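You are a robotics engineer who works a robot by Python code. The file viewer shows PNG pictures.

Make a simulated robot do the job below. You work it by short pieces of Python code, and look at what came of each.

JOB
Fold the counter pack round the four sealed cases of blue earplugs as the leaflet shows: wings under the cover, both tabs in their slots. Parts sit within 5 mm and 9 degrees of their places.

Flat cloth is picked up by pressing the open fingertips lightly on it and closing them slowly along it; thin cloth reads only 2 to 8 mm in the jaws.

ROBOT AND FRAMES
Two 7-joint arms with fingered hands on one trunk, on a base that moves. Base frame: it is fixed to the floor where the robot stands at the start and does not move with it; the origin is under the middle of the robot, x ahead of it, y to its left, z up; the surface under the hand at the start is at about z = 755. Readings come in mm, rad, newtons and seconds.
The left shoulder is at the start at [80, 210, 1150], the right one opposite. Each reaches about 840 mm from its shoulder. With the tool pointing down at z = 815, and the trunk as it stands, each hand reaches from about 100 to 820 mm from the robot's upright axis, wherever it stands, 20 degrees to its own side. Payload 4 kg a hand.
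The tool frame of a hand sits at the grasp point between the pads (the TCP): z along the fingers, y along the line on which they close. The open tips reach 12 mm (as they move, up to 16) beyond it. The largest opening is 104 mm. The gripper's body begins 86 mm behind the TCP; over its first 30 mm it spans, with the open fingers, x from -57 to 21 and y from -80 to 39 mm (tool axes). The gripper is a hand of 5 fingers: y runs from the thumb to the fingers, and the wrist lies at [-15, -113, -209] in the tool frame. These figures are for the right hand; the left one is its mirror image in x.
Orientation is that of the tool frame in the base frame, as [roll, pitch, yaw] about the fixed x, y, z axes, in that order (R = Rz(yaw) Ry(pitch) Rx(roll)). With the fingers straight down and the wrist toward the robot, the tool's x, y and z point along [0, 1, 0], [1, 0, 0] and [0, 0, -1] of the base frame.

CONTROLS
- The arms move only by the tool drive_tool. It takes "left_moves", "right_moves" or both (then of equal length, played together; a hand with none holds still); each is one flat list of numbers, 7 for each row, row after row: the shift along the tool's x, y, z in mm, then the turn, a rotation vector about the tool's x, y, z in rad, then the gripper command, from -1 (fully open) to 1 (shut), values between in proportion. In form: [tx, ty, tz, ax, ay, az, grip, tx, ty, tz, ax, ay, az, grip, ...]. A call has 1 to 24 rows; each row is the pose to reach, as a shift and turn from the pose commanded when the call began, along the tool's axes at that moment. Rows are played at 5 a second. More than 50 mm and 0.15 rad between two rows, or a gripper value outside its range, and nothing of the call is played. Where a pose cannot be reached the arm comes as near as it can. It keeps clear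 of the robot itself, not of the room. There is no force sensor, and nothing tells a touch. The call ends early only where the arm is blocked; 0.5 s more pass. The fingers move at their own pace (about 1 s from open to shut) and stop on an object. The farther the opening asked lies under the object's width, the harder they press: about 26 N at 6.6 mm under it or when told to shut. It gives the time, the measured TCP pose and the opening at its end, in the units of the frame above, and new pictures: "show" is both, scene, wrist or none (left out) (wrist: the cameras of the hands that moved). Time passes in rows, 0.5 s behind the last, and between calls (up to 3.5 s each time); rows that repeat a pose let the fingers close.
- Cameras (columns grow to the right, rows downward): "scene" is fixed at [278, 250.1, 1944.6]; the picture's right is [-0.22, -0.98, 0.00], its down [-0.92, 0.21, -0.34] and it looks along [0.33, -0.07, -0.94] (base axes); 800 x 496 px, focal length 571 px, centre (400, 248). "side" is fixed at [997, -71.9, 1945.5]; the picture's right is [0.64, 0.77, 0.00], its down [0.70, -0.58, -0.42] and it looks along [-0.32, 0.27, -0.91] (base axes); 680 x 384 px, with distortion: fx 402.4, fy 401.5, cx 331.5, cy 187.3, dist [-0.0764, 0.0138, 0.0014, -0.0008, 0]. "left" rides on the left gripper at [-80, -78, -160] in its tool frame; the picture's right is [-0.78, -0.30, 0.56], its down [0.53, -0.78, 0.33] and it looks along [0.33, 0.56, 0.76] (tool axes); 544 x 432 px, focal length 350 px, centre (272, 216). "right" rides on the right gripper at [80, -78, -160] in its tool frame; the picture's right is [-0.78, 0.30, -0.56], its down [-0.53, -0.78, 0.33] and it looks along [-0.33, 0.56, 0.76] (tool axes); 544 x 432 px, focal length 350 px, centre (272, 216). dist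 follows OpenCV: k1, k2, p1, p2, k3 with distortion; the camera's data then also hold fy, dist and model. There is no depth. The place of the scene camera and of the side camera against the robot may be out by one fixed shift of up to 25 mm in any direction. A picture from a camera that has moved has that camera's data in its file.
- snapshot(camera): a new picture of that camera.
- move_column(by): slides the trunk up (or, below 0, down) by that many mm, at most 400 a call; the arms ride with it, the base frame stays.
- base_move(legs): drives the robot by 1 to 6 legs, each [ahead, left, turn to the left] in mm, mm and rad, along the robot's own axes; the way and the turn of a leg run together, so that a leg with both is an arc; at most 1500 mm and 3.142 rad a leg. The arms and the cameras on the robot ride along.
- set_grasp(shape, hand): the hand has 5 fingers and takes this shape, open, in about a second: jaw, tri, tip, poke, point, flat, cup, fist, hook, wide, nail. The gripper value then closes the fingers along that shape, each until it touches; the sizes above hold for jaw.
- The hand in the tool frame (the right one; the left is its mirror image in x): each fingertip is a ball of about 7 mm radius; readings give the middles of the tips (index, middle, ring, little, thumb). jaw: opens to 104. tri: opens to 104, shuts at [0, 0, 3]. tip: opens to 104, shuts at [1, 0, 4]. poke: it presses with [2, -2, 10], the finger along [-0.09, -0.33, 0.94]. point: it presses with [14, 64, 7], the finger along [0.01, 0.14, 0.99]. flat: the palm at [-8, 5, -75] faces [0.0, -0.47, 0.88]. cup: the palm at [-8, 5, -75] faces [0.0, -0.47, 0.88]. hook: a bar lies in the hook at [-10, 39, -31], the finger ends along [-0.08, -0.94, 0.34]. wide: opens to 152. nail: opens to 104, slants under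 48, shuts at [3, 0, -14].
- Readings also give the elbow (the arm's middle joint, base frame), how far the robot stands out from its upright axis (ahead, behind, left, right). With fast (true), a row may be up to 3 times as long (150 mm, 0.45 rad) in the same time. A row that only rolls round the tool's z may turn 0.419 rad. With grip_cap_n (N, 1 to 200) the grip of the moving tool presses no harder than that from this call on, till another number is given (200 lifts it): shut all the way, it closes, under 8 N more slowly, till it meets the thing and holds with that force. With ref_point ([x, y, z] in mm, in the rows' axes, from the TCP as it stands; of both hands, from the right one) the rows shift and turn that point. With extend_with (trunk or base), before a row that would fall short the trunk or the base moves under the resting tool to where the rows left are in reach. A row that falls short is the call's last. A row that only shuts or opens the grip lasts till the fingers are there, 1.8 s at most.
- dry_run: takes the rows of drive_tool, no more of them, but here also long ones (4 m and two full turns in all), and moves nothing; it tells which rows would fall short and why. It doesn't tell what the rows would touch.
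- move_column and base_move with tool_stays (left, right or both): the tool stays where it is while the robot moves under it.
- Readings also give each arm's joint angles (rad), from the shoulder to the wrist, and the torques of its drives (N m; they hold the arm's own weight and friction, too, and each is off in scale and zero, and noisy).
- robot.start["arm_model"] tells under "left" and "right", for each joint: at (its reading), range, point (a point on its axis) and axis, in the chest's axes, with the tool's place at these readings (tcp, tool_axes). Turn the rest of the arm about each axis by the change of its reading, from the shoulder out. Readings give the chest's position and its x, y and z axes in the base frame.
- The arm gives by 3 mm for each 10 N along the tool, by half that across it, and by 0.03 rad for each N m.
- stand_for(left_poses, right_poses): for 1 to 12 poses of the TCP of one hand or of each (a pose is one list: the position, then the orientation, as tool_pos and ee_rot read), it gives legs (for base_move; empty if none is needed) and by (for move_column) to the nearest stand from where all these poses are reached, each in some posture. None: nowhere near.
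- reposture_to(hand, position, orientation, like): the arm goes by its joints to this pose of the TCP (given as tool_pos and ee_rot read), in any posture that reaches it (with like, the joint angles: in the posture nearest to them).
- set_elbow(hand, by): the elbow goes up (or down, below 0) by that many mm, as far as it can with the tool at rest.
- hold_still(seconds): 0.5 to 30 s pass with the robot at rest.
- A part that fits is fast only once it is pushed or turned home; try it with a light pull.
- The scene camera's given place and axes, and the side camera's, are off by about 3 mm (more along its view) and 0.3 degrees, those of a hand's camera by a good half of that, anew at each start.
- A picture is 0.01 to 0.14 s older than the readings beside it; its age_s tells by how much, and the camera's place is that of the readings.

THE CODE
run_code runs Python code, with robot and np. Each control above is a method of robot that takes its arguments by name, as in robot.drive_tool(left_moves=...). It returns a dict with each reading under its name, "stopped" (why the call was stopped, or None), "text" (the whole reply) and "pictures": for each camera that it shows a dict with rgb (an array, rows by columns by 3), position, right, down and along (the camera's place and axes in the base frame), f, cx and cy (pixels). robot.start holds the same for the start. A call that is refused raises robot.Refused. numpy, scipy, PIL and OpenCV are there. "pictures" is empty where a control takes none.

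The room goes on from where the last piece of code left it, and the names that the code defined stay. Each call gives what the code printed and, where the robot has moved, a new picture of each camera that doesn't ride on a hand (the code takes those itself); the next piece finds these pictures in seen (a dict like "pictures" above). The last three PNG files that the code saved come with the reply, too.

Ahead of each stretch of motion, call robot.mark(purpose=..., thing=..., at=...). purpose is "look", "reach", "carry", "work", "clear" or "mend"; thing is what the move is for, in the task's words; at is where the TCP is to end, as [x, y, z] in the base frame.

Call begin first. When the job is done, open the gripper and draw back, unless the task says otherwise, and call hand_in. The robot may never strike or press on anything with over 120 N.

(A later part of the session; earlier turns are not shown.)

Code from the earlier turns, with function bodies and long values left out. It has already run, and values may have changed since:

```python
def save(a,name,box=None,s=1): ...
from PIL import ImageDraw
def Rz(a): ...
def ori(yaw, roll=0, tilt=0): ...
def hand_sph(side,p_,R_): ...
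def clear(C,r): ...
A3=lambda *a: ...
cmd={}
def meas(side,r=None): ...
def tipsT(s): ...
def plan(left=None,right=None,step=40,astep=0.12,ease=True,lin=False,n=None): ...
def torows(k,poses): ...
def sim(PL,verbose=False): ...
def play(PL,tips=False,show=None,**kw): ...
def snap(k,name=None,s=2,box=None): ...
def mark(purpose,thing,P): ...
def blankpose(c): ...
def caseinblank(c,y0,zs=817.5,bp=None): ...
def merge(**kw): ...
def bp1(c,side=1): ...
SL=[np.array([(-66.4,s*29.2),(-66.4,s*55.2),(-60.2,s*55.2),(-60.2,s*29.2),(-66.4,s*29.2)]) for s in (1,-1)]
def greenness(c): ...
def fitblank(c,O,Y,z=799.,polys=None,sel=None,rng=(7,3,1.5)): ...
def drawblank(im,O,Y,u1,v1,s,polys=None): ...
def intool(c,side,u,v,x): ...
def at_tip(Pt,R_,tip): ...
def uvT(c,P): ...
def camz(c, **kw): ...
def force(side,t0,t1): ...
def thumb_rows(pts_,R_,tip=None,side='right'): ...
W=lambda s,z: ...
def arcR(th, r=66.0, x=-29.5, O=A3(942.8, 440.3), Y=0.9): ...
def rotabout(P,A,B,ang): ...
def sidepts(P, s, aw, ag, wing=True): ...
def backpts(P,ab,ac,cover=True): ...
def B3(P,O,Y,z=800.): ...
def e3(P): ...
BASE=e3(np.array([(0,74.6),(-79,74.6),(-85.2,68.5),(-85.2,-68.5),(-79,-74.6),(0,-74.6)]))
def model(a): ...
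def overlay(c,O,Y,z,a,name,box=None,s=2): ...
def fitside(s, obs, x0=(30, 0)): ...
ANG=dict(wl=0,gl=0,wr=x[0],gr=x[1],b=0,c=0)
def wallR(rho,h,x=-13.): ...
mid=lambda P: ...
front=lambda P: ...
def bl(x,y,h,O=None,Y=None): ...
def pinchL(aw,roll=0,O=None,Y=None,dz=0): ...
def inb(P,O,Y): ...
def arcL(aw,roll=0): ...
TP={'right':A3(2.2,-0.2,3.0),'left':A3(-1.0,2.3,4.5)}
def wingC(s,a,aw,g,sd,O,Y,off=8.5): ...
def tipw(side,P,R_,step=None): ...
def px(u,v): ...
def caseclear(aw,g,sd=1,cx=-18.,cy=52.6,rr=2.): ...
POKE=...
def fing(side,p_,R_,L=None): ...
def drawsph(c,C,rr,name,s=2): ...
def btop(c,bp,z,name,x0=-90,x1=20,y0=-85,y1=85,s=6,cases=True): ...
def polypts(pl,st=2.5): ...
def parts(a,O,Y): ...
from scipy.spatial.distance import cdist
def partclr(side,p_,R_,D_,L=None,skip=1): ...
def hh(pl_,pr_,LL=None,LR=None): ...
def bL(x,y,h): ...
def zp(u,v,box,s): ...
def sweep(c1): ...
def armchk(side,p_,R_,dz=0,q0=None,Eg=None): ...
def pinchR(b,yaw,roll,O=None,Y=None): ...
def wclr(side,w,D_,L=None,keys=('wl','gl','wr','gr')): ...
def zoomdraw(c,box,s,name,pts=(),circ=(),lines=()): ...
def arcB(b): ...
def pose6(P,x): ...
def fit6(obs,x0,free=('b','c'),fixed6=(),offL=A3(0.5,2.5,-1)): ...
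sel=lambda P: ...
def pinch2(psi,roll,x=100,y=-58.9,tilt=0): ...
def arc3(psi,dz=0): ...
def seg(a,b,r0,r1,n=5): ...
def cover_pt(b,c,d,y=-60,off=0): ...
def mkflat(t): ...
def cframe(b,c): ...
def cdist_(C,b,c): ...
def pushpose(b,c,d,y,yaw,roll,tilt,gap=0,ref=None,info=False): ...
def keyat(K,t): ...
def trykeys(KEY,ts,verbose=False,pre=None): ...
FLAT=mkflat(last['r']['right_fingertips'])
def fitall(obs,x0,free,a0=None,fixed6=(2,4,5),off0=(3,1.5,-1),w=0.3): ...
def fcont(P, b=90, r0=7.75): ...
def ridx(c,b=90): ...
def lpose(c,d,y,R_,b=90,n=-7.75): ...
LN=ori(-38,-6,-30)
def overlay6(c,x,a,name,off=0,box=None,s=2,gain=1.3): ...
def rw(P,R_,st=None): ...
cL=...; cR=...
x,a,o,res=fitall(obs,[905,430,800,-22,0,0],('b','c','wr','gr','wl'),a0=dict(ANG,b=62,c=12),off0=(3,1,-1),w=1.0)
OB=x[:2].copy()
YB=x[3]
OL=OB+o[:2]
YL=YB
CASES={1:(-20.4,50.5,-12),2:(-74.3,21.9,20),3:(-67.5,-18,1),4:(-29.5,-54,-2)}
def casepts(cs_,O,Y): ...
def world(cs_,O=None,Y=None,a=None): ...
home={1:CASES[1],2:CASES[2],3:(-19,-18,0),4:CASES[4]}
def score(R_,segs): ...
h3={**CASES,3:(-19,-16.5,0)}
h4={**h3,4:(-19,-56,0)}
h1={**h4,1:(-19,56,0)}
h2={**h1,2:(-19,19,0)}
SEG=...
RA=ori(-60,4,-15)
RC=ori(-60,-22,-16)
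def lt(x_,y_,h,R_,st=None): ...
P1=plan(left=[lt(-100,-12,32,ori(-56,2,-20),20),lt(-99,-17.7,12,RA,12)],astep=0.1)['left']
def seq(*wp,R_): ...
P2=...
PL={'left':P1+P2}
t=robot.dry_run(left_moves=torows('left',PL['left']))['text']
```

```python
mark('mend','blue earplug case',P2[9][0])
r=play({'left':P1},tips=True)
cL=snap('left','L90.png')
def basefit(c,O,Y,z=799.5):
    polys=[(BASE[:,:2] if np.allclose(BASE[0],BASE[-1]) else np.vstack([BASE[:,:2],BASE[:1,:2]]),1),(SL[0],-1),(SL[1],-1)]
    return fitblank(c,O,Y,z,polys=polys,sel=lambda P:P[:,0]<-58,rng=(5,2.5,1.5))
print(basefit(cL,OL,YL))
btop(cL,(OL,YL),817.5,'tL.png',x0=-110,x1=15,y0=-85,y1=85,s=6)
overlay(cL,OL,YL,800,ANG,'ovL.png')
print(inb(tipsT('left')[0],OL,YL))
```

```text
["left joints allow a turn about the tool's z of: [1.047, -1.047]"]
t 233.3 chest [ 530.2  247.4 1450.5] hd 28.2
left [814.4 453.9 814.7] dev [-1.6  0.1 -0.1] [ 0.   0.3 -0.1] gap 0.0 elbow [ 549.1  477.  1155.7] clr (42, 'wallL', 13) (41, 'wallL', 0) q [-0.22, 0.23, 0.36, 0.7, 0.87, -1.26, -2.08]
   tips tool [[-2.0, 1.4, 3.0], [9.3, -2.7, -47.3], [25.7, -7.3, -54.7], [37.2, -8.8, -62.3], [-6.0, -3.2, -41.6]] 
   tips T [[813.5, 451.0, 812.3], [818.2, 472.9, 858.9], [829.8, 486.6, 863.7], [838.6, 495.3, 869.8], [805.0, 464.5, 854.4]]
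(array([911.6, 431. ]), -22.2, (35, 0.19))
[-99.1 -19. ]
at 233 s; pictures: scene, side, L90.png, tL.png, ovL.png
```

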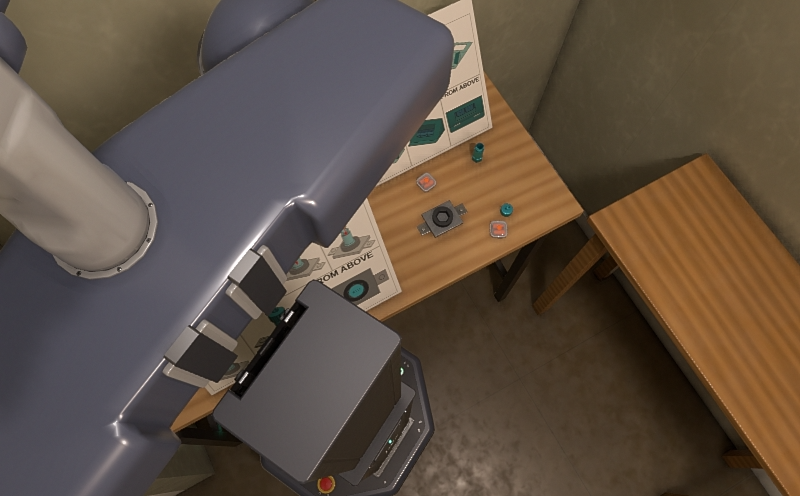

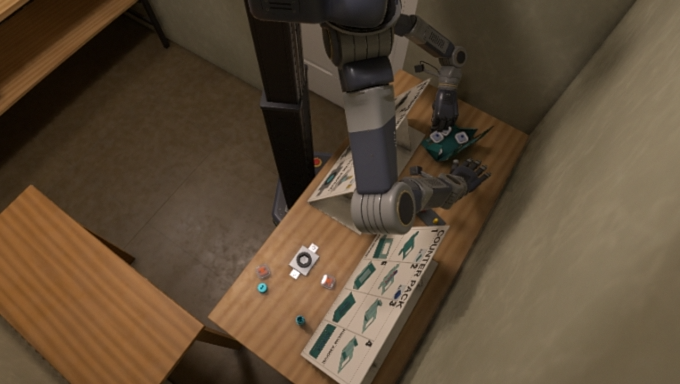

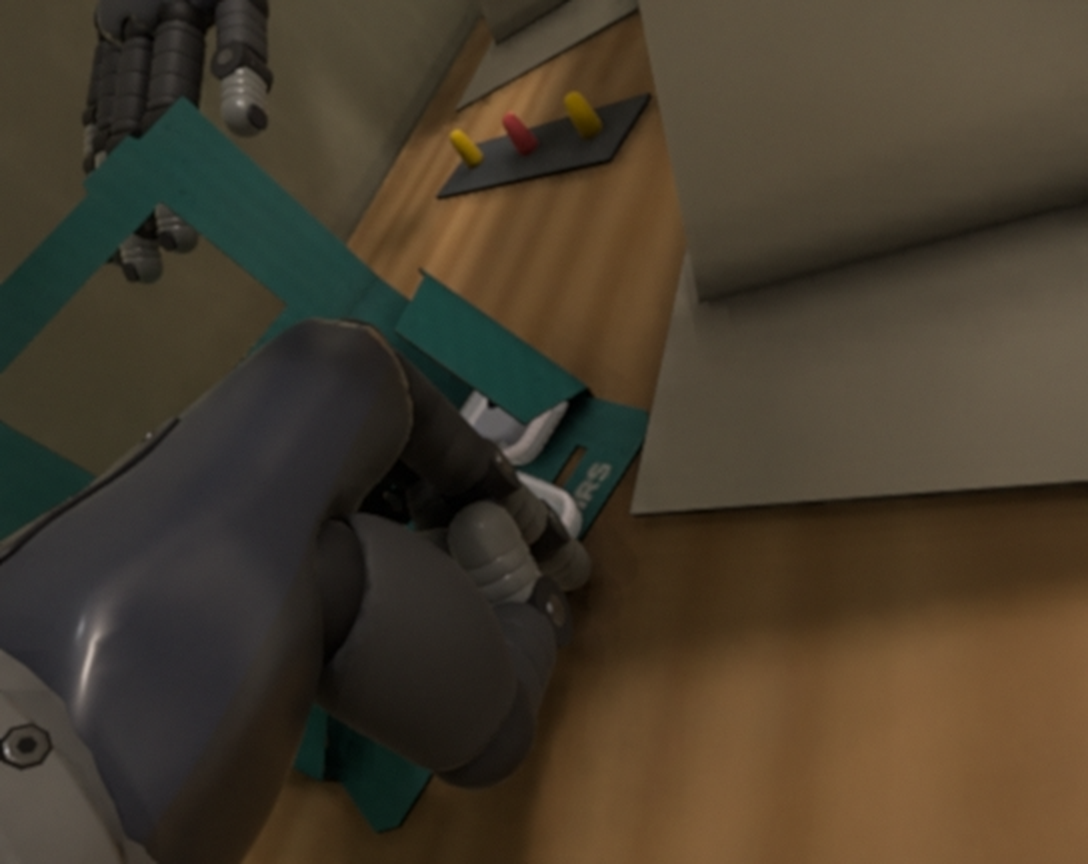

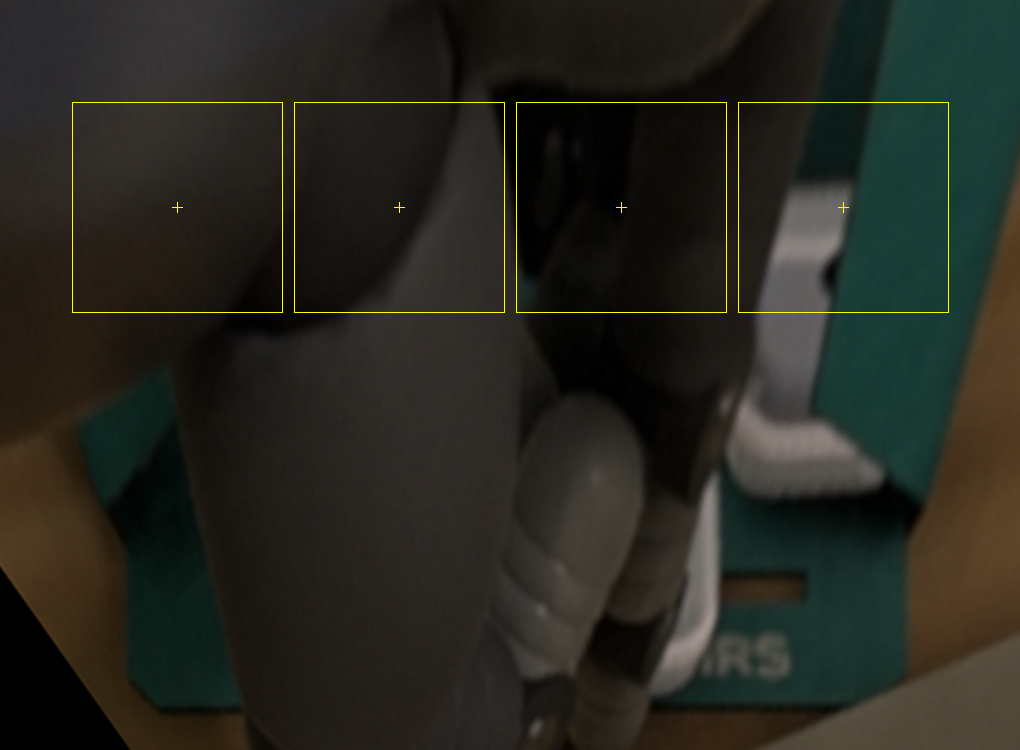

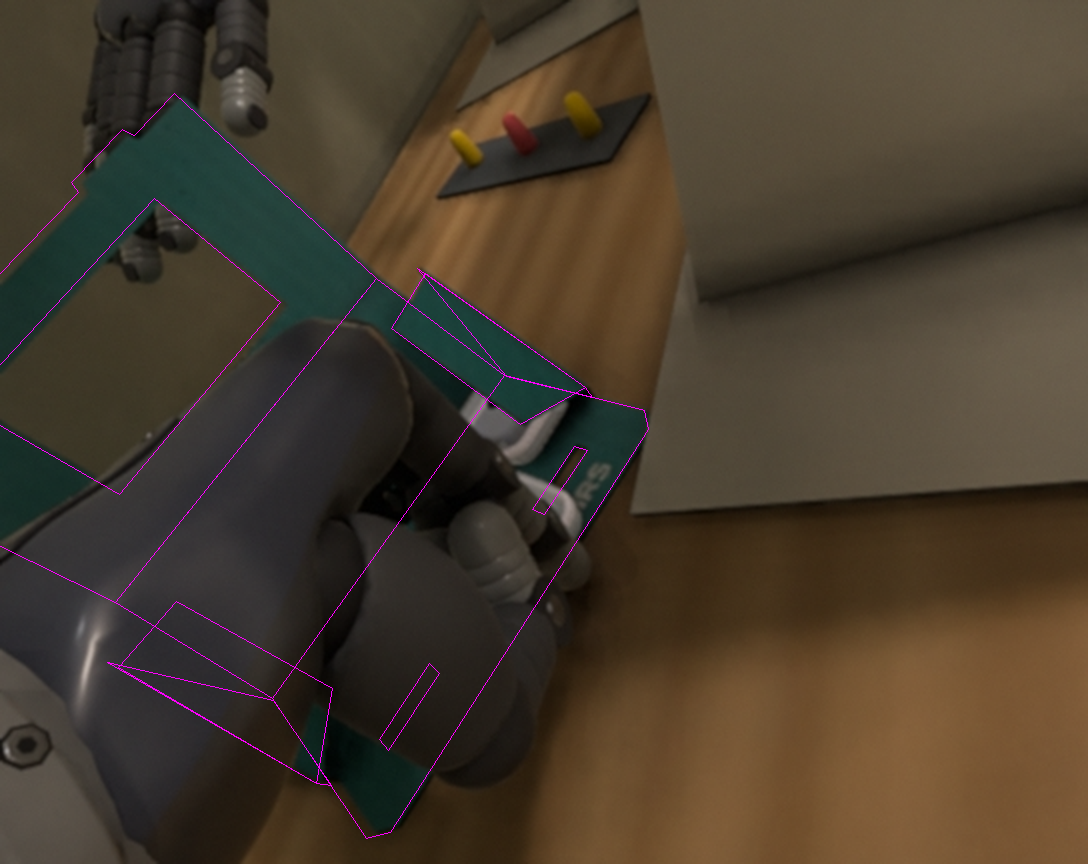

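```python
OL,YL=A3(911.6,431.0),-22.2; TP['left']=A3(-2.0,1.4,3.0)
def camview(side,p_,R_,P):
    sg=1 if side=='right' else -1
    cp=p_+R_@A3(80*sg,-78,-160); rt=R_@A3(-0.78,0.30*sg,-0.56*sg); dn=R_@A3(-0.53*sg,-0.78,0.33); al=R_@A3(-0.33*sg,0.56,0.76)
    D=np.atleast_2d(P)-cp; return np.c_[272+350*(D@rt)/(D@al),216+350*(D@dn)/(D@al)],cp
pts=np.array([bl(-90,-18,9),bl(-95,35,9),bl(-19,56,17),bl(-19,-18,17),bl(0,74,0)])
D_=world(CASES,OB,YB)
for tip,o_ in (((972,356,914),(87,10,-5)),((978,365,935),(98,5,-8)),((978,360,935),(100,8,-10)),((985,360,930),(104,8,-8)),((985,355,940),(104,12,-12)),((980,350,945),(100,10,-14))):
    w=rw(tip,ori(*o_)); uv,cp=camview('right',w[0],w[1],pts)
    print(tip,o_,cp,np.round(uv).tolist(),armchk('right',*w[:2])[:2],clear(*hand_sph('right',*w[:2]))[:2],partclr('right',w[0],w[1],D_,FLAT,0))
```

```text
(972, 356, 914) (87, 10, -5) [ 871.8  175.3 1016.1] [[105.0, -21.0], [149.0, -27.0], [219.0, 42.0], [168.0, 57.0], [230.0, 67.0]] (np.float64(0.0), (30, 'C', 13)) (28, 'C') {}
(978, 365, 935) (98, 5, -8) [ 925.5  163.9 1034.6] [[120.0, 30.0], [164.0, 28.0], [222.0, 86.0], [166.0, 92.0], [232.0, 109.0]] (np.float64(0.0), (17, 'C', 12)) (16, 'C') {}
(978, 360, 935) (100, 8, -10) [ 926.6  153.5 1023.5] [[122.0, 22.0], [165.0, 25.0], [220.0, 86.0], [165.0, 86.0], [229.0, 110.0]] (np.float64(0.0), (6, 'C', 13)) (4, 'C') {}
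(985, 360, 930) (104, 8, -8) [ 947.4  153.5 1025.3] [[136.0, 10.0], [179.0, 17.0], [230.0, 78.0], [174.0, 74.0], [238.0, 103.0]] (np.float64(0.0), (13, 'C', 12)) (18, 'wallB') {}
(985, 355, 940) (104, 12, -12) [ 940.6  141.8 1015.5] [[119.0, 11.0], [162.0, 20.0], [212.0, 84.0], [158.0, 76.0], [220.0, 109.0]] (np.float64(0.0), (-2, 'C', 12)) (-1, 'C') {}
(980, 350, 945) (100, 10, -14) [ 925.4  137.9 1016.7] [[109.0, 28.0], [151.0, 33.0], [205.0, 92.0], [153.0, 90.0], [214.0, 116.0]] (np.float64(0.0), (-15, 'C', 13)) (-17, 'C') {}
at 233 s; pictures: none, as the robot has not moved
```

```python
for tip,o_ in (((955,372,938),(94,5,-4)),((955,372,938),(98,5,-2)),((958,375,940),(100,6,-2)),((955,375,945),(98,8,-3)),((955,378,950),(100,6,-4))):
    w=rw(tip,ori(*o_)); uv,cp=camview('right',w[0],w[1],pts)
    PLr=plan(right=[w],step=12,astep=0.06)
    print(tip,o_,cp,np.round(uv).tolist(),armchk('right',*w[:2])[:2],clear(*hand_sph('right',*w[:2]))[:2],round((cdist(fing('right',w[0],w[1],FLAT)[0],D_['c']).min(1)-fing('right',w[0],w[1],FLAT)[1]).min()),robot.dry_run(right_moves=torows('right',PLr['right']))['text'][:25])
```

```text
(955, 372, 938) (94, 5, -4) [ 888.   182.5 1050.7] [[132.0, 45.0], [174.0, 36.0], [234.0, 94.0], [181.0, 109.0], [244.0, 115.0]] (np.float64(0.0), (43, 'C', 13)) (41, 'C') 12 every row is in reach
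rig
(955, 372, 938) (98, 5, -2) [ 900.9  182.3 1057.1] [[147.0, 41.0], [189.0, 35.0], [244.0, 94.0], [190.0, 105.0], [254.0, 115.0]] (np.float64(0.0), (51, 'C', 13)) (49, 'C') 15 every row is in reach
rig
(958, 375, 940) (100, 6, -2) [ 908.4  183.1 1057.7] [[145.0, 38.0], [189.0, 34.0], [242.0, 95.0], [186.0, 103.0], [251.0, 116.0]] (np.float64(0.0), (54, 'C', 13)) (53, 'C') 16 every row is in reach
rig
(955, 375, 945) (98, 8, -3) [ 894.7  182.5 1056.6] [[135.0, 39.0], [179.0, 34.0], [233.0, 96.0], [178.0, 106.0], [242.0, 117.0]] (np.float64(0.0), (53, 'C', 13)) (51, 'C') 14 every row is in reach
rig
(955, 378, 950) (100, 6, -4) [ 906.1  182.2 1061.3] [[138.0, 53.0], [180.0, 49.0], [233.0, 108.0], [178.0, 117.0], [243.0, 129.0]] (np.float64(0.0), (53, 'C', 13)) (51, 'C') 13 every row is in reach
rig
at 233 s; pictures: scene, side
```

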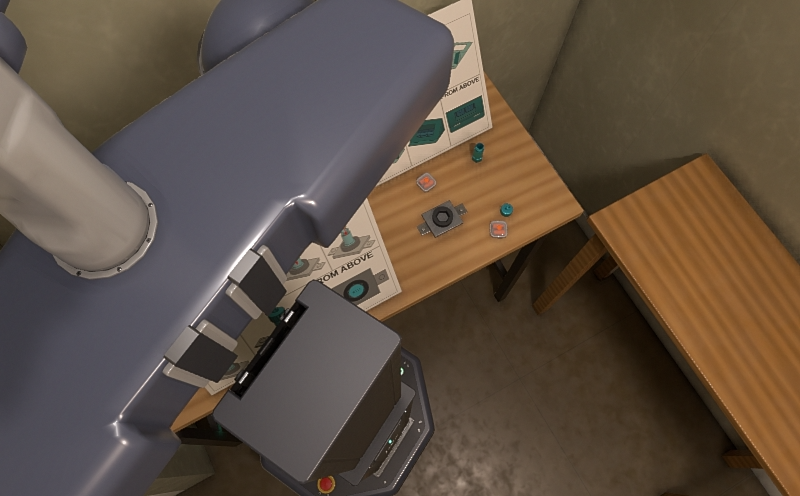

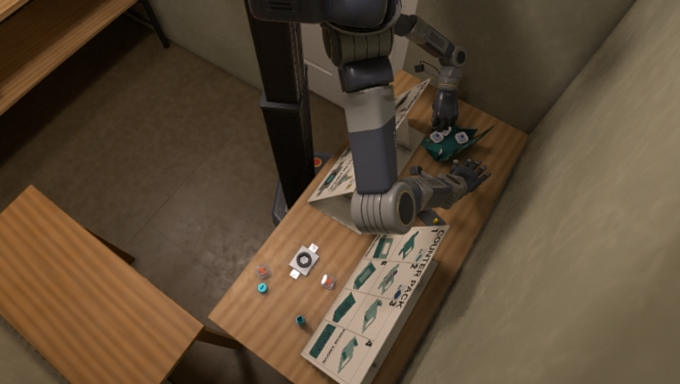

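```python
biasL=meas('left')[0]-cmd['left'][0]; biasL[2]=0; print(biasL)
def lt(x_,y_,h,R_,st=None): return tipw('left',bL(x_,y_,h)-0.6*biasL,R_,st)
RW=rw((957,372,940),ori(95,6,-4))
Pl=seq(*[(x_,-17.8,10.5) for x_ in (-96,-92,-87,-81,-75,-70,-67)],R_=RA)
PL={'left':Pl,'right':plan(right=[RW],n=7)['right']}
t=robot.dry_run(**{k+'_moves':torows(k,v) for k,v in PL.items()})['text']; print(t[:30])
r=play(PL)
def lookR(name='tR.png',x0=-110):
    global cR
    cR=snap('right'); f_=basefit(cR,OB,YB,800); print('pack R',f_)
    im=btop(cR,(f_[0],f_[1]),817.5,None,x0=x0,x1=15,y0=-85,y1=85,s=6); d=ImageDraw.Draw(im)
    for gx in range(x0,15,10): d.line([0,(15-gx)*6,8,(15-gx)*6],fill=(255,255,255)); d.text((10,(15-gx)*6-5),str(gx),fill=(255,255,255))
    for gy in range(-80,81,10): d.line([(85-gy)*6,0,(85-gy)*6,8],fill=(255,255,255)); d.text(((85-gy)*6-6,10),str(gy),fill=(255,255,255))
    im.save(name); return f_
f_=lookR(); save(cR,'R91.png',box=(40,0,340,200),s=3.6)
print('tip',inb(tipsT('left')[0],OL,YL),tipsT('left')[0][2])
```

```text
[-1.6  0.1  0. ]
every row is in reach
left fin
["left joints allow a turn about the tool's z of: [0.524, -1.047]", "right joints allow a turn about the tool's z of: [6.283, -2.967]"]
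t 235.0 chest [ 530.3  247.6 1450.4] hd 28.2
left [844.9 441.3 814.4] dev [ 0.3 -1.4  1.5] [ 0.   0.3 -0.1] gap 0.0 elbow [ 570.9  479.9 1160.2] clr (54, 'wallL', 13) (54, 'wallL', 0) q [-0.25, 0.31, 0.35, 0.6, 0.87, -1.2, -2.06]
right [978.5 275.7 904.8] dev [-0.9 -1.9 -1.5] [ 0. -0. -0.] gap 96.1 elbow [ 913.   -60.1 1320.5] clr (43, 'C', 13) (39, 'C', 0) q [1.07, 1.06, -2.36, 1.33, 2.31, -0.24, -1.65]
pack R (array([908. , 429.3]), -22.98, (29, 0.09))
tip [-65.4 -18.6] 812.0103345380095
at 235 s; pictures: scene, side, tR.png, R91.png
```

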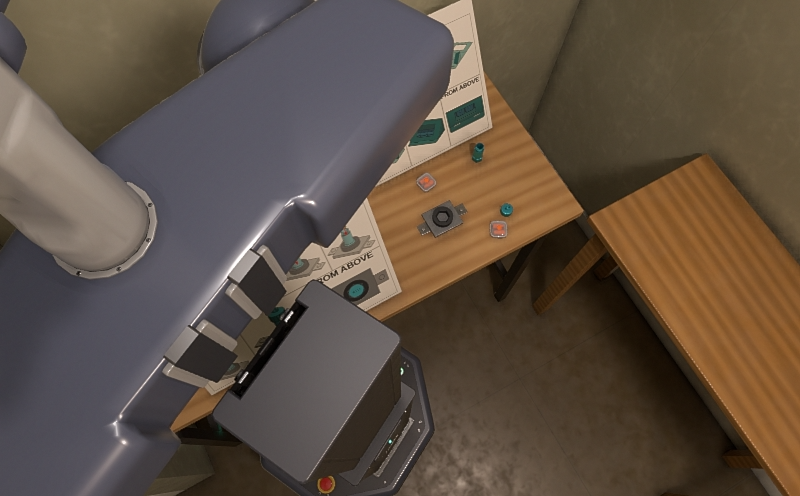

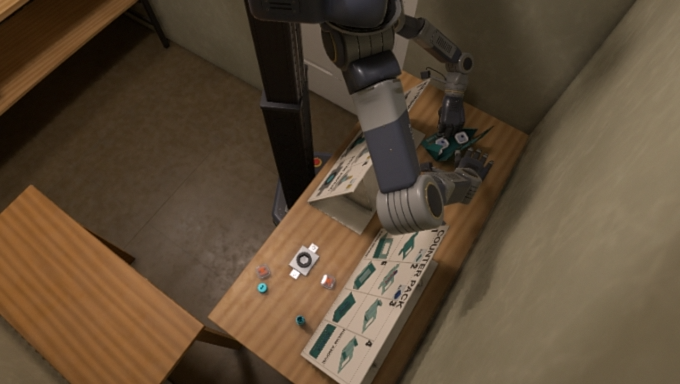

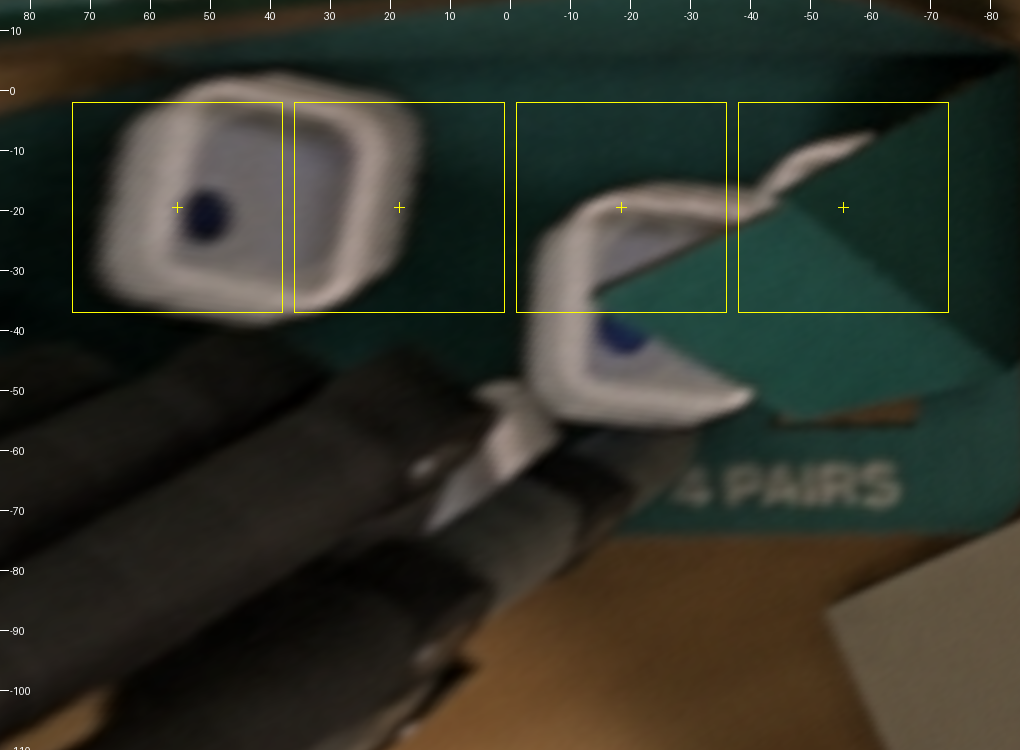

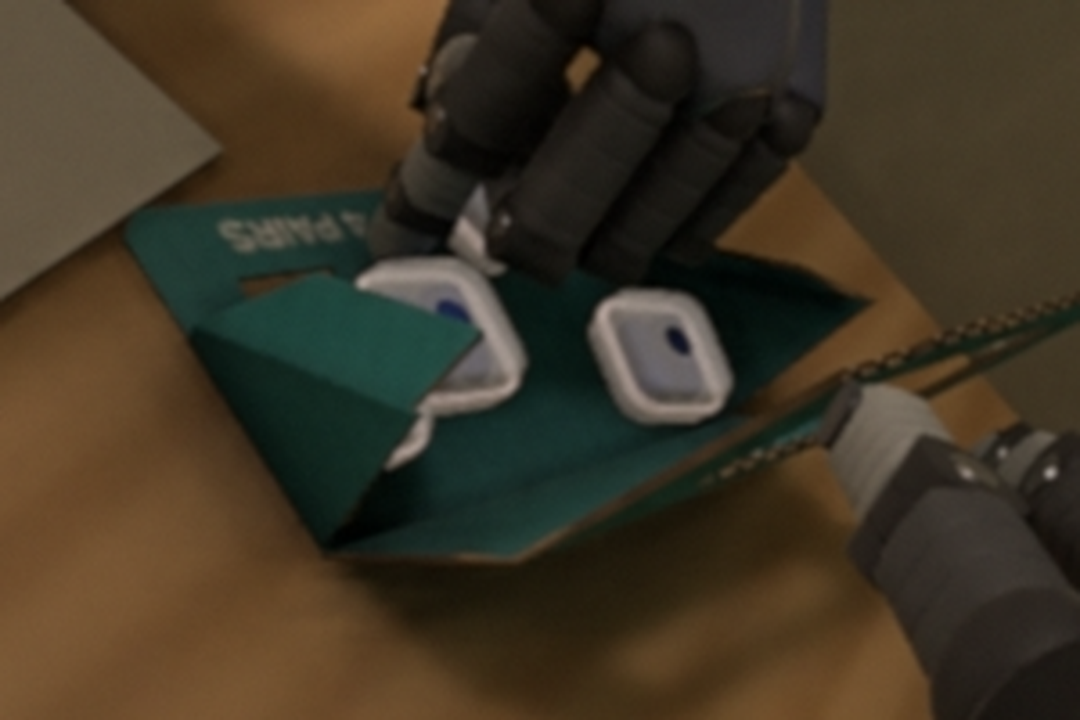

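```python
biasL=A3(0.3,-1.4,1.5)
def lt(x_,y_,h,R_,st=None): return tipw('left',bL(x_,y_,h)-biasL,R_,st)
Pl=seq((-62,-18.8,11),(-57,-18.8,11),(-52,-18.8,11),(-47.5,-18.8,11),(-44.6,-18.8,11),(-44.2,-18.8,11),(-49,-19,11.5),(-56,-21,13),(-59,-24,14),R_=RA)
mark('mend','blue earplug case',Pl[5][0])
r=play({'left':Pl})
f_=lookR(); save(cR,'R92.png',box=(40,0,340,200),s=3.6)
cL=snap('left'); print('pack L',basefit(cL,OL,YL)); btop(cL,(OL,YL),817.5,'tL.png',x0=-110,x1=15,y0=-85,y1=85,s=6)
print('tip',inb(tipsT('left')[0],OL,YL),tipsT('left')[0][2])
```

```text
["left joints allow a turn about the tool's z of: [0.524, -1.047]"]
t 237.7 chest [ 530.2  247.4 1450.4] hd 28.2
left [849.5 435.7 815.7] dev [1.  0.3 0.8] [ 0.   0.3 -0.1] gap 0.0 elbow [ 572.1  475.8 1160.4] clr (62, 'wallL', 13) (49, 'K', 8) q [-0.28, 0.31, 0.34, 0.6, 0.89, -1.19, -2.05]
pack R (array([908.7, 430.6]), -22.83, (31, 0.1))
pack L (array([911.7, 431.1]), -22.28, (47, 0.11))
tip [-59.  -22.1] 813.3081581841403
at 238 s; pictures: scene, side, tR.png, R92.png, tL.png
```

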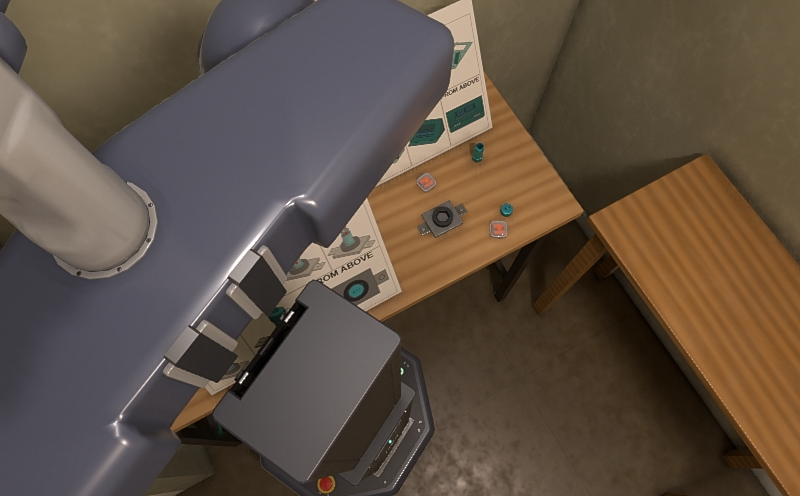

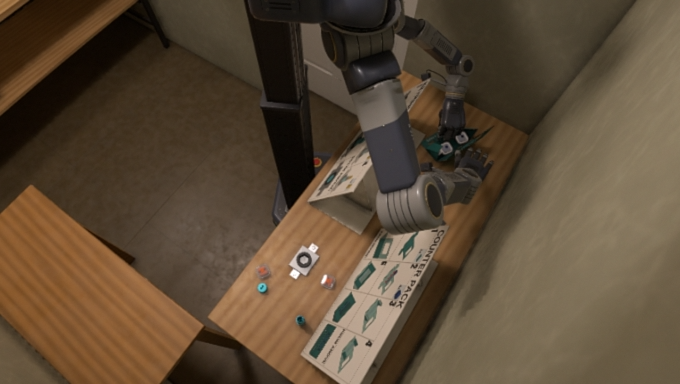

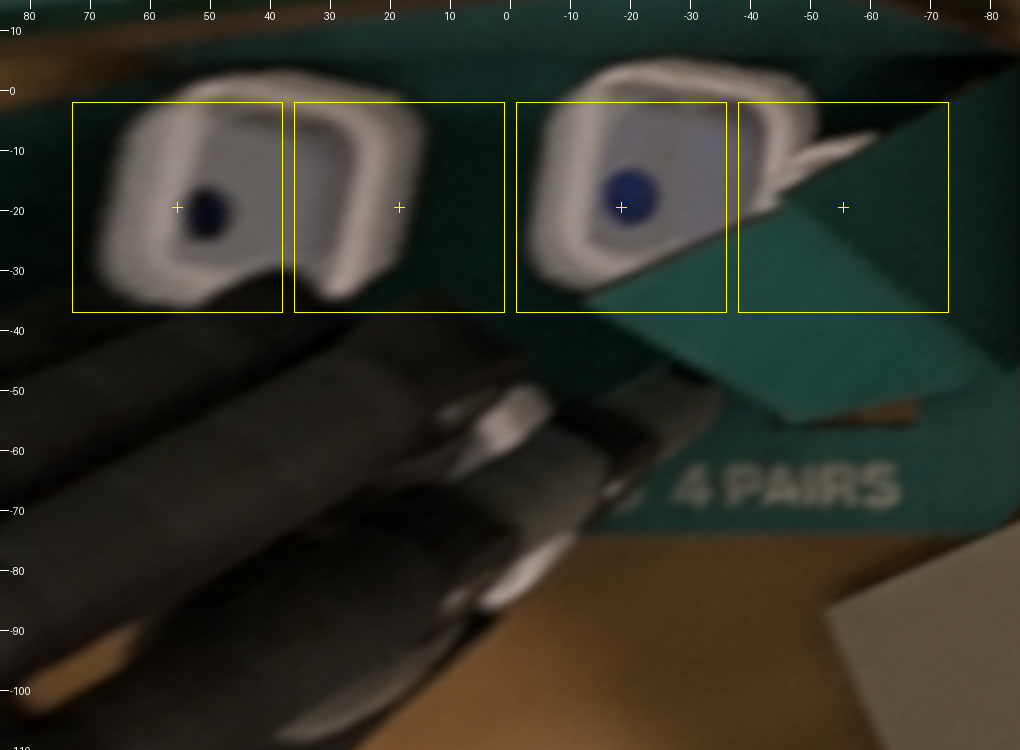

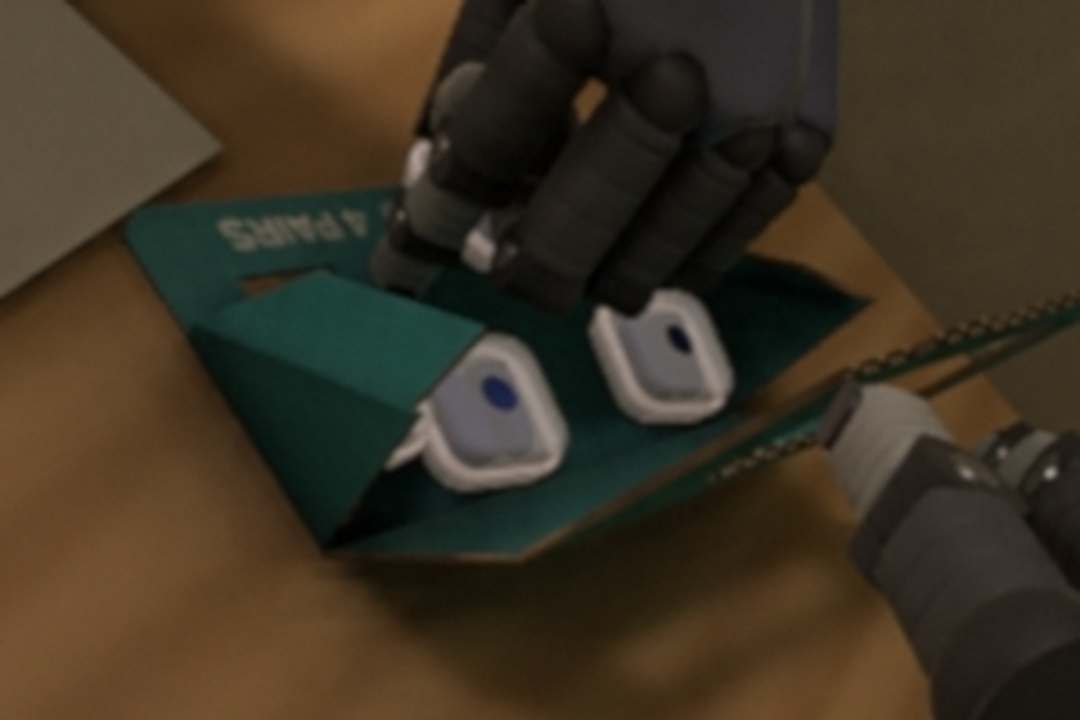

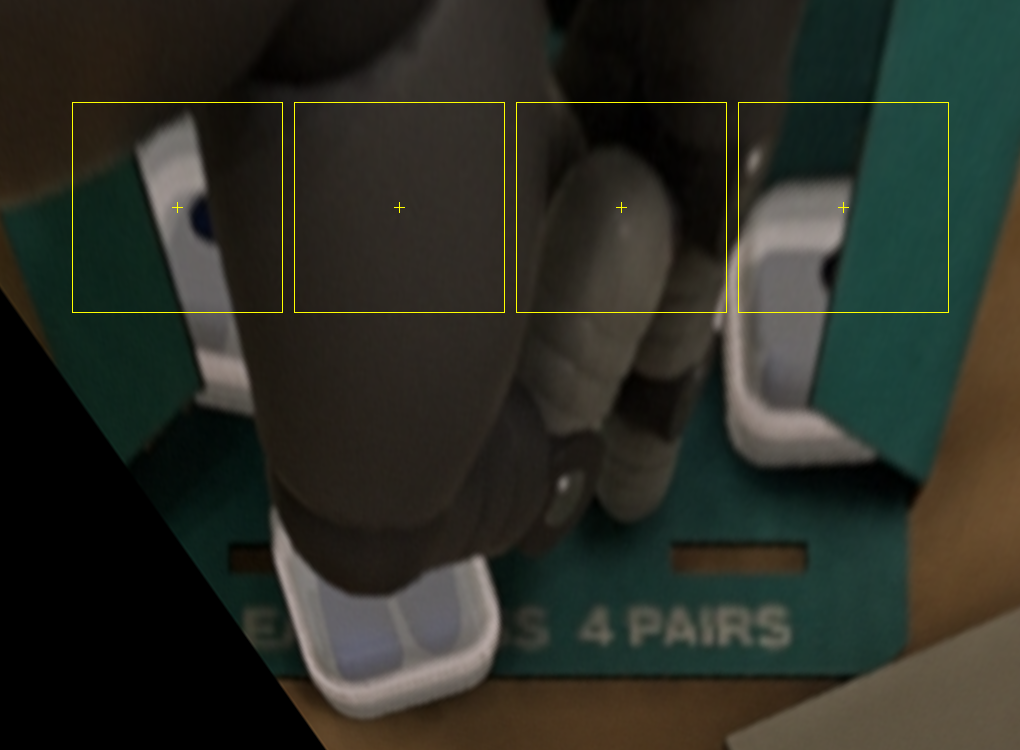

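```python
OL,YL=A3(911.7,431.1),-22.28
RB=ori(-56,10,-18); biasL=A3(0.4,-1.0,1.2)
Pl=[(lt(-59,-30,13,ori(-58,7,-16))[0],ori(-58,7,-16),-1.0)]+seq((-58,-37,11.5),(-55,-39.5,11),(-51,-39.8,11),(-47.5,-39.8,11),(-44.5,-39.8,11),(-42.6,-39.8,11),(-42.4,-39.8,11),(-47,-37,12),(-53,-30,17),(-55,-20,27),R_=RB)
h3={**CASES,3:(-17.8,-20,-9),4:(-30.5,-56,3)}
for w in Pl[::2]: print(clear(*hand_sph('left',*w[:2]))[:2],{k:v for k,v in partclr('left',w[0],w[1],world(h3),POKE,0).items() if v[0]<8})
t=robot.dry_run(left_moves=torows('left',Pl))['text']; print(t[:60])
```

```text
(47, 'K') {}
(43, 'K') {'gr': (6, 5), 'case4': (2, 0)}
(42, 'K') {'gr': (5, 1), 'case3': (6, 0), 'case4': (-4, 0)}
(42, 'K') {'gr': (5, 1), 'case3': (2, 0), 'case4': (-5, 0)}
(45, 'K') {'gr': (7, 1), 'case3': (5, 0), 'case4': (-2, 0)}
(44, 'wallL') {}
every row is in reach
left fingertips at the last pose, as n
at 238 s; pictures: scene, side
```

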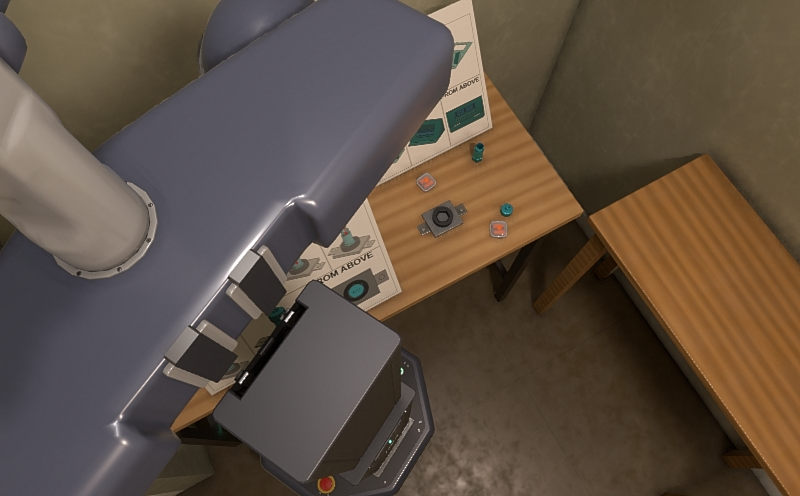

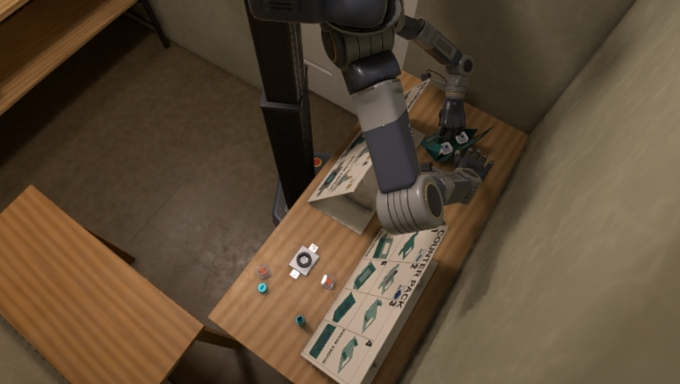

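```python
mark('mend','blue earplug case',Pl[6][0])
r=play({'left':Pl})
f_=lookR(); 
cL=snap('left','L93.png'); fl=basefit(cL,OL,YL); print('pack L',fl); btop(cL,fl,817.5,'tL.png',x0=-110,x1=15,y0=-85,y1=85,s=6)
print('tip',inb(tipsT('left')[0],OL,YL),tipsT('left')[0][2])
```

```text
["left joints allow a turn about the tool's z of: [0.349, -1.047]"]
t 240.6 chest [ 530.5  247.6 1450.4] hd 28.2
left [854.5 437.7 829.1] dev [0.8 0.1 1.3] [ 0.2 -0.2 -0.2] gap 0.0 elbow [ 586.1  488.  1162.2] clr (44, 'wallL', 13) (44, 'wallL', 0) q [-0.22, 0.37, 0.35, 0.53, 0.88, -1.26, -2.0]
pack R (array([908.7, 430.8]), -22.69, (34, 0.1))
pack L (array([911.7, 431.8]), -22.0, (49, 0.1))
tip [-55.1 -18.8] 827.0413988681648
at 241 s; pictures: scene, side, tR.png, L93.png, tL.png
```

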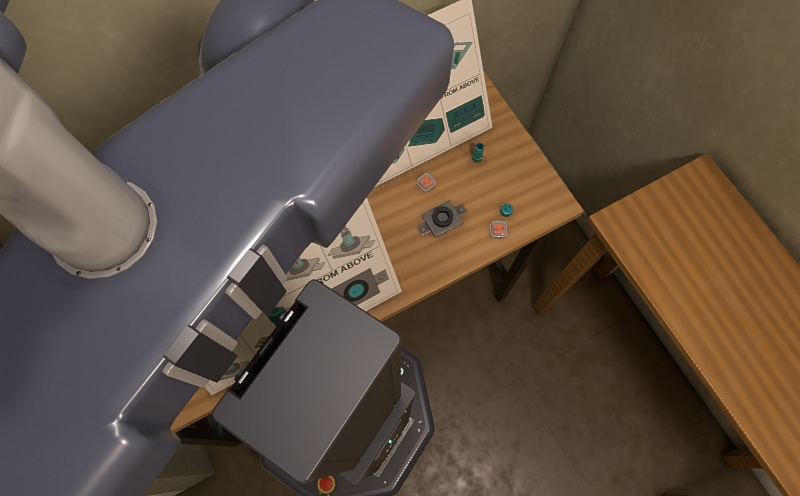

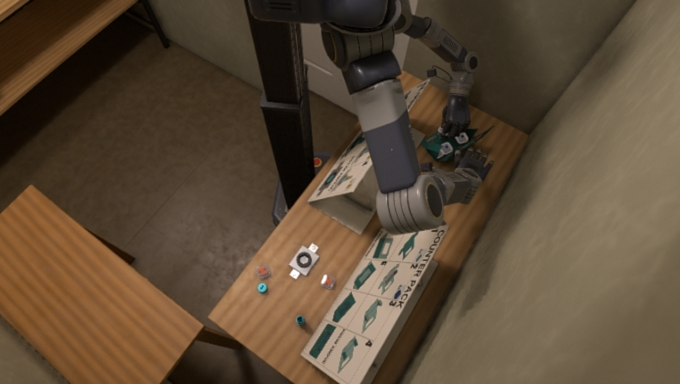

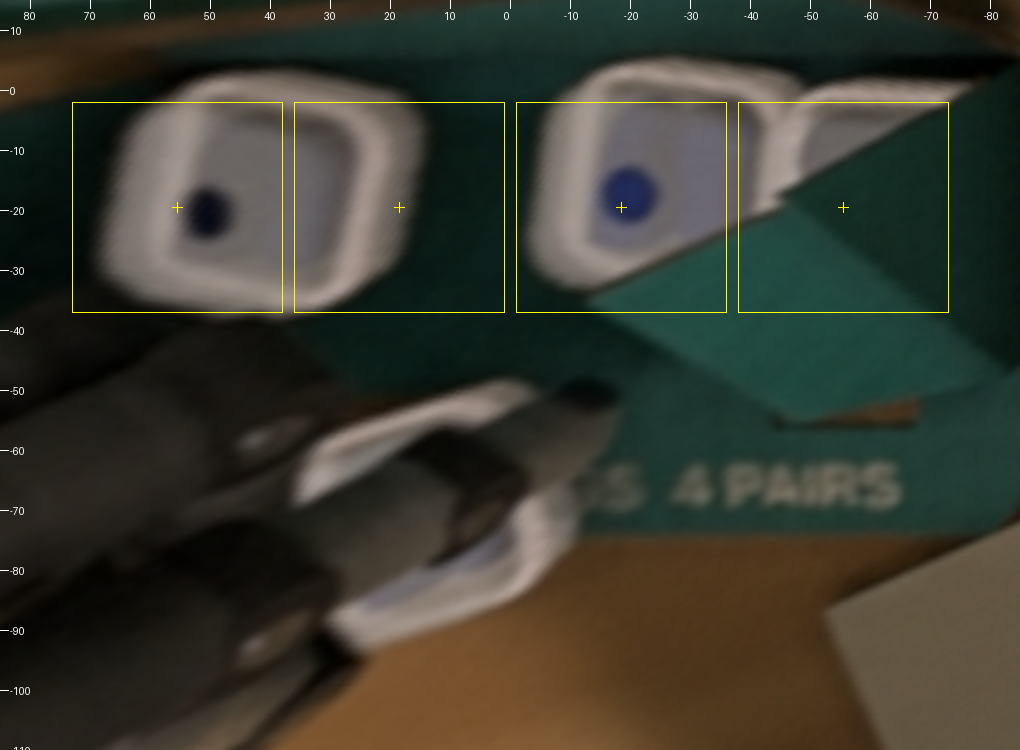

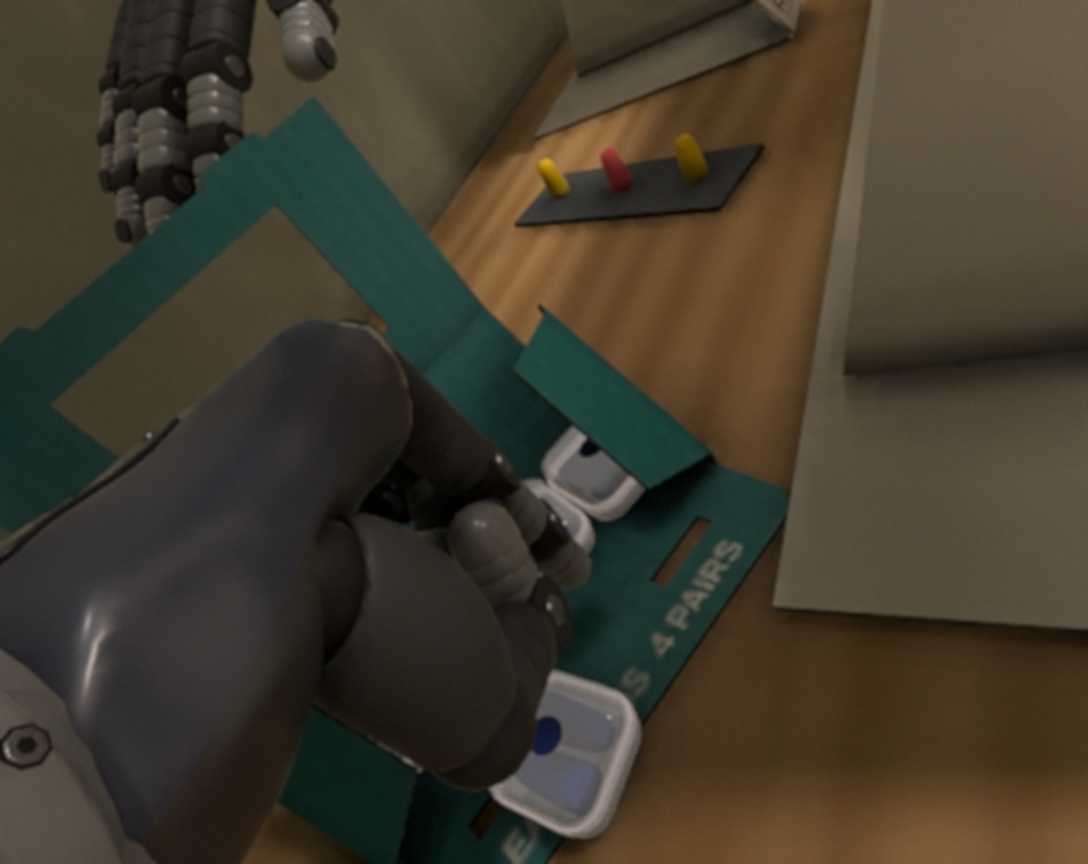

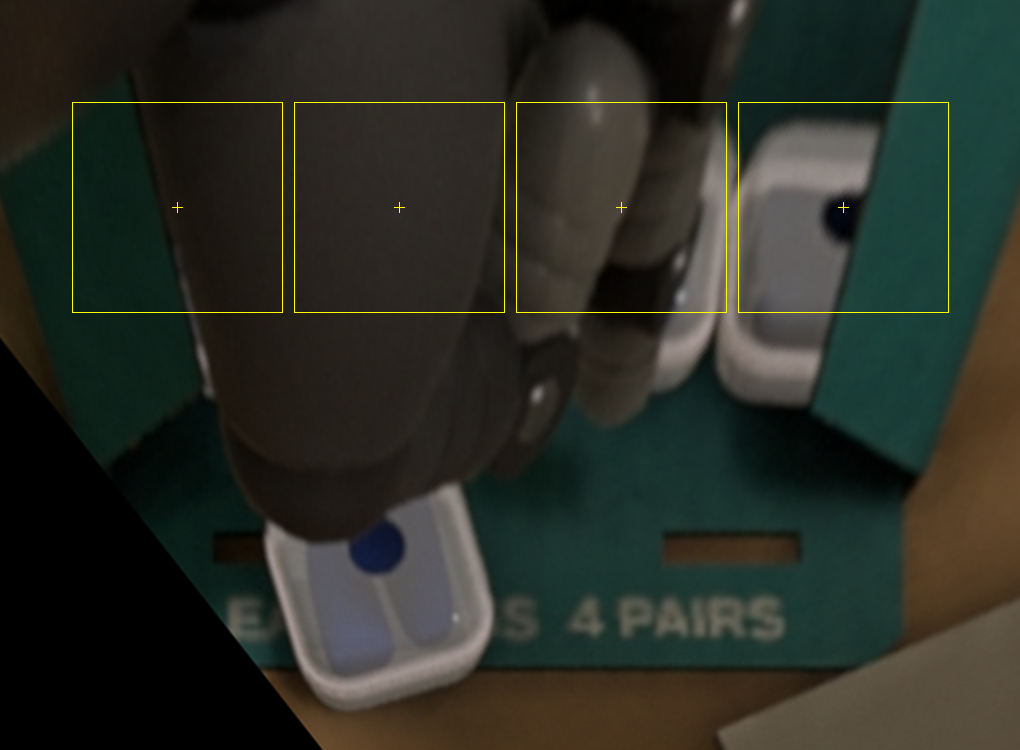

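```python
OL,YL=A3(911.7,431.5),-22.1
CS={1:(-20.5,50.5,-11),2:(-75.5,22,20),3:(-17.5,-19.7,-7),4:(-21,-56,-2)}
biasL=A3(0.5,0,1.0)
P1=plan(left=[lt(-53,12,31,ori(-59,-10,-17),18),lt(-50,35.5,27,RC,14)],astep=0.1)['left']
P2=seq((-49.8,37,19),(-49.6,37.2,12),(-47,37.5,11),(-44.5,38,11),(-42.3,38.5,11),(-42.1,38.6,11),(-45,37,14),(-48,35,23),(-54,33,30),R_=RC)
for w in P1+P2: print(inb(w[0]+w[1]@TP['left'],OL,YL),clear(*hand_sph('left',*w[:2]))[:2],{k:v for k,v in partclr('left',w[0],w[1],world(CS),POKE,0).items() if v[0]<9})
sim({'left':P1+P2})
t=robot.dry_run(left_moves=torows('left',P1+P2))['text']; print(t[:60])
```

```text
[-55.5 -13.6] (45, 'wallL') {}
[-55.  -5.] (48, 'wallL') {}
[-54.2   5.3] (50, 'wallL') {'case2': (6, 0)}
[-53.   16.1] (53, 'wallL') {'case2': (4, 0)}
[-51.6  26.8] (53, 'K') {'case2': (5, 0)}
[-50.5  35.3] (54, 'K') {'gl': (7, 0), 'case1': (8, 0), 'case2': (6, 0)}
[-50.3  36.8] (55, 'wallL') {'gl': (5, 0), 'case1': (5, 0), 'case2': (4, 0)}
[-50.1  37. ] (55, 'wallL') {'gl': (7, 9), 'case1': (4, 0), 'case2': (1, 1)}
[-47.5  37.3] (55, 'wallL') {'gl': (5, 9), 'case1': (2, 0), 'case2': (2, 1)}
[-45.   37.8] (56, 'wallL') {'gl': (4, 9), 'case1': (-1, 0), 'case2': (2, 15)}
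[-42.8  38.3] (56, 'wallL') {'gl': (3, 9), 'case1': (-2, 0), 'case2': (2, 15)}
[-42.6  38.4] (56, 'wallL') {'gl': (3, 9), 'case1': (-3, 0), 'case2': (2, 15)}
[-45.5  36.8] (56, 'K') {'gl': (6, 9), 'case1': (0, 0), 'case2': (5, 15)}
[-48.5  34.8] (54, 'K') {'gl': (7, 0), 'case1': (4, 0), 'case2': (6, 0)}
[-54.5  32.8] (53, 'K') {'case2': (5, 0)}
sim left 15 rows arm (47, 'wallL', 13, 0) hand (45, 'wallL', 0, 0) err 0.0 elbow [ 514.9  464.5 1150.3] [-0.32, 0.11, 0.39, 0.85, 1.18, -0.98, -2.42]
every row is in reach
left fingertips at the last pose, as n
at 241 s; pictures: scene, side
```

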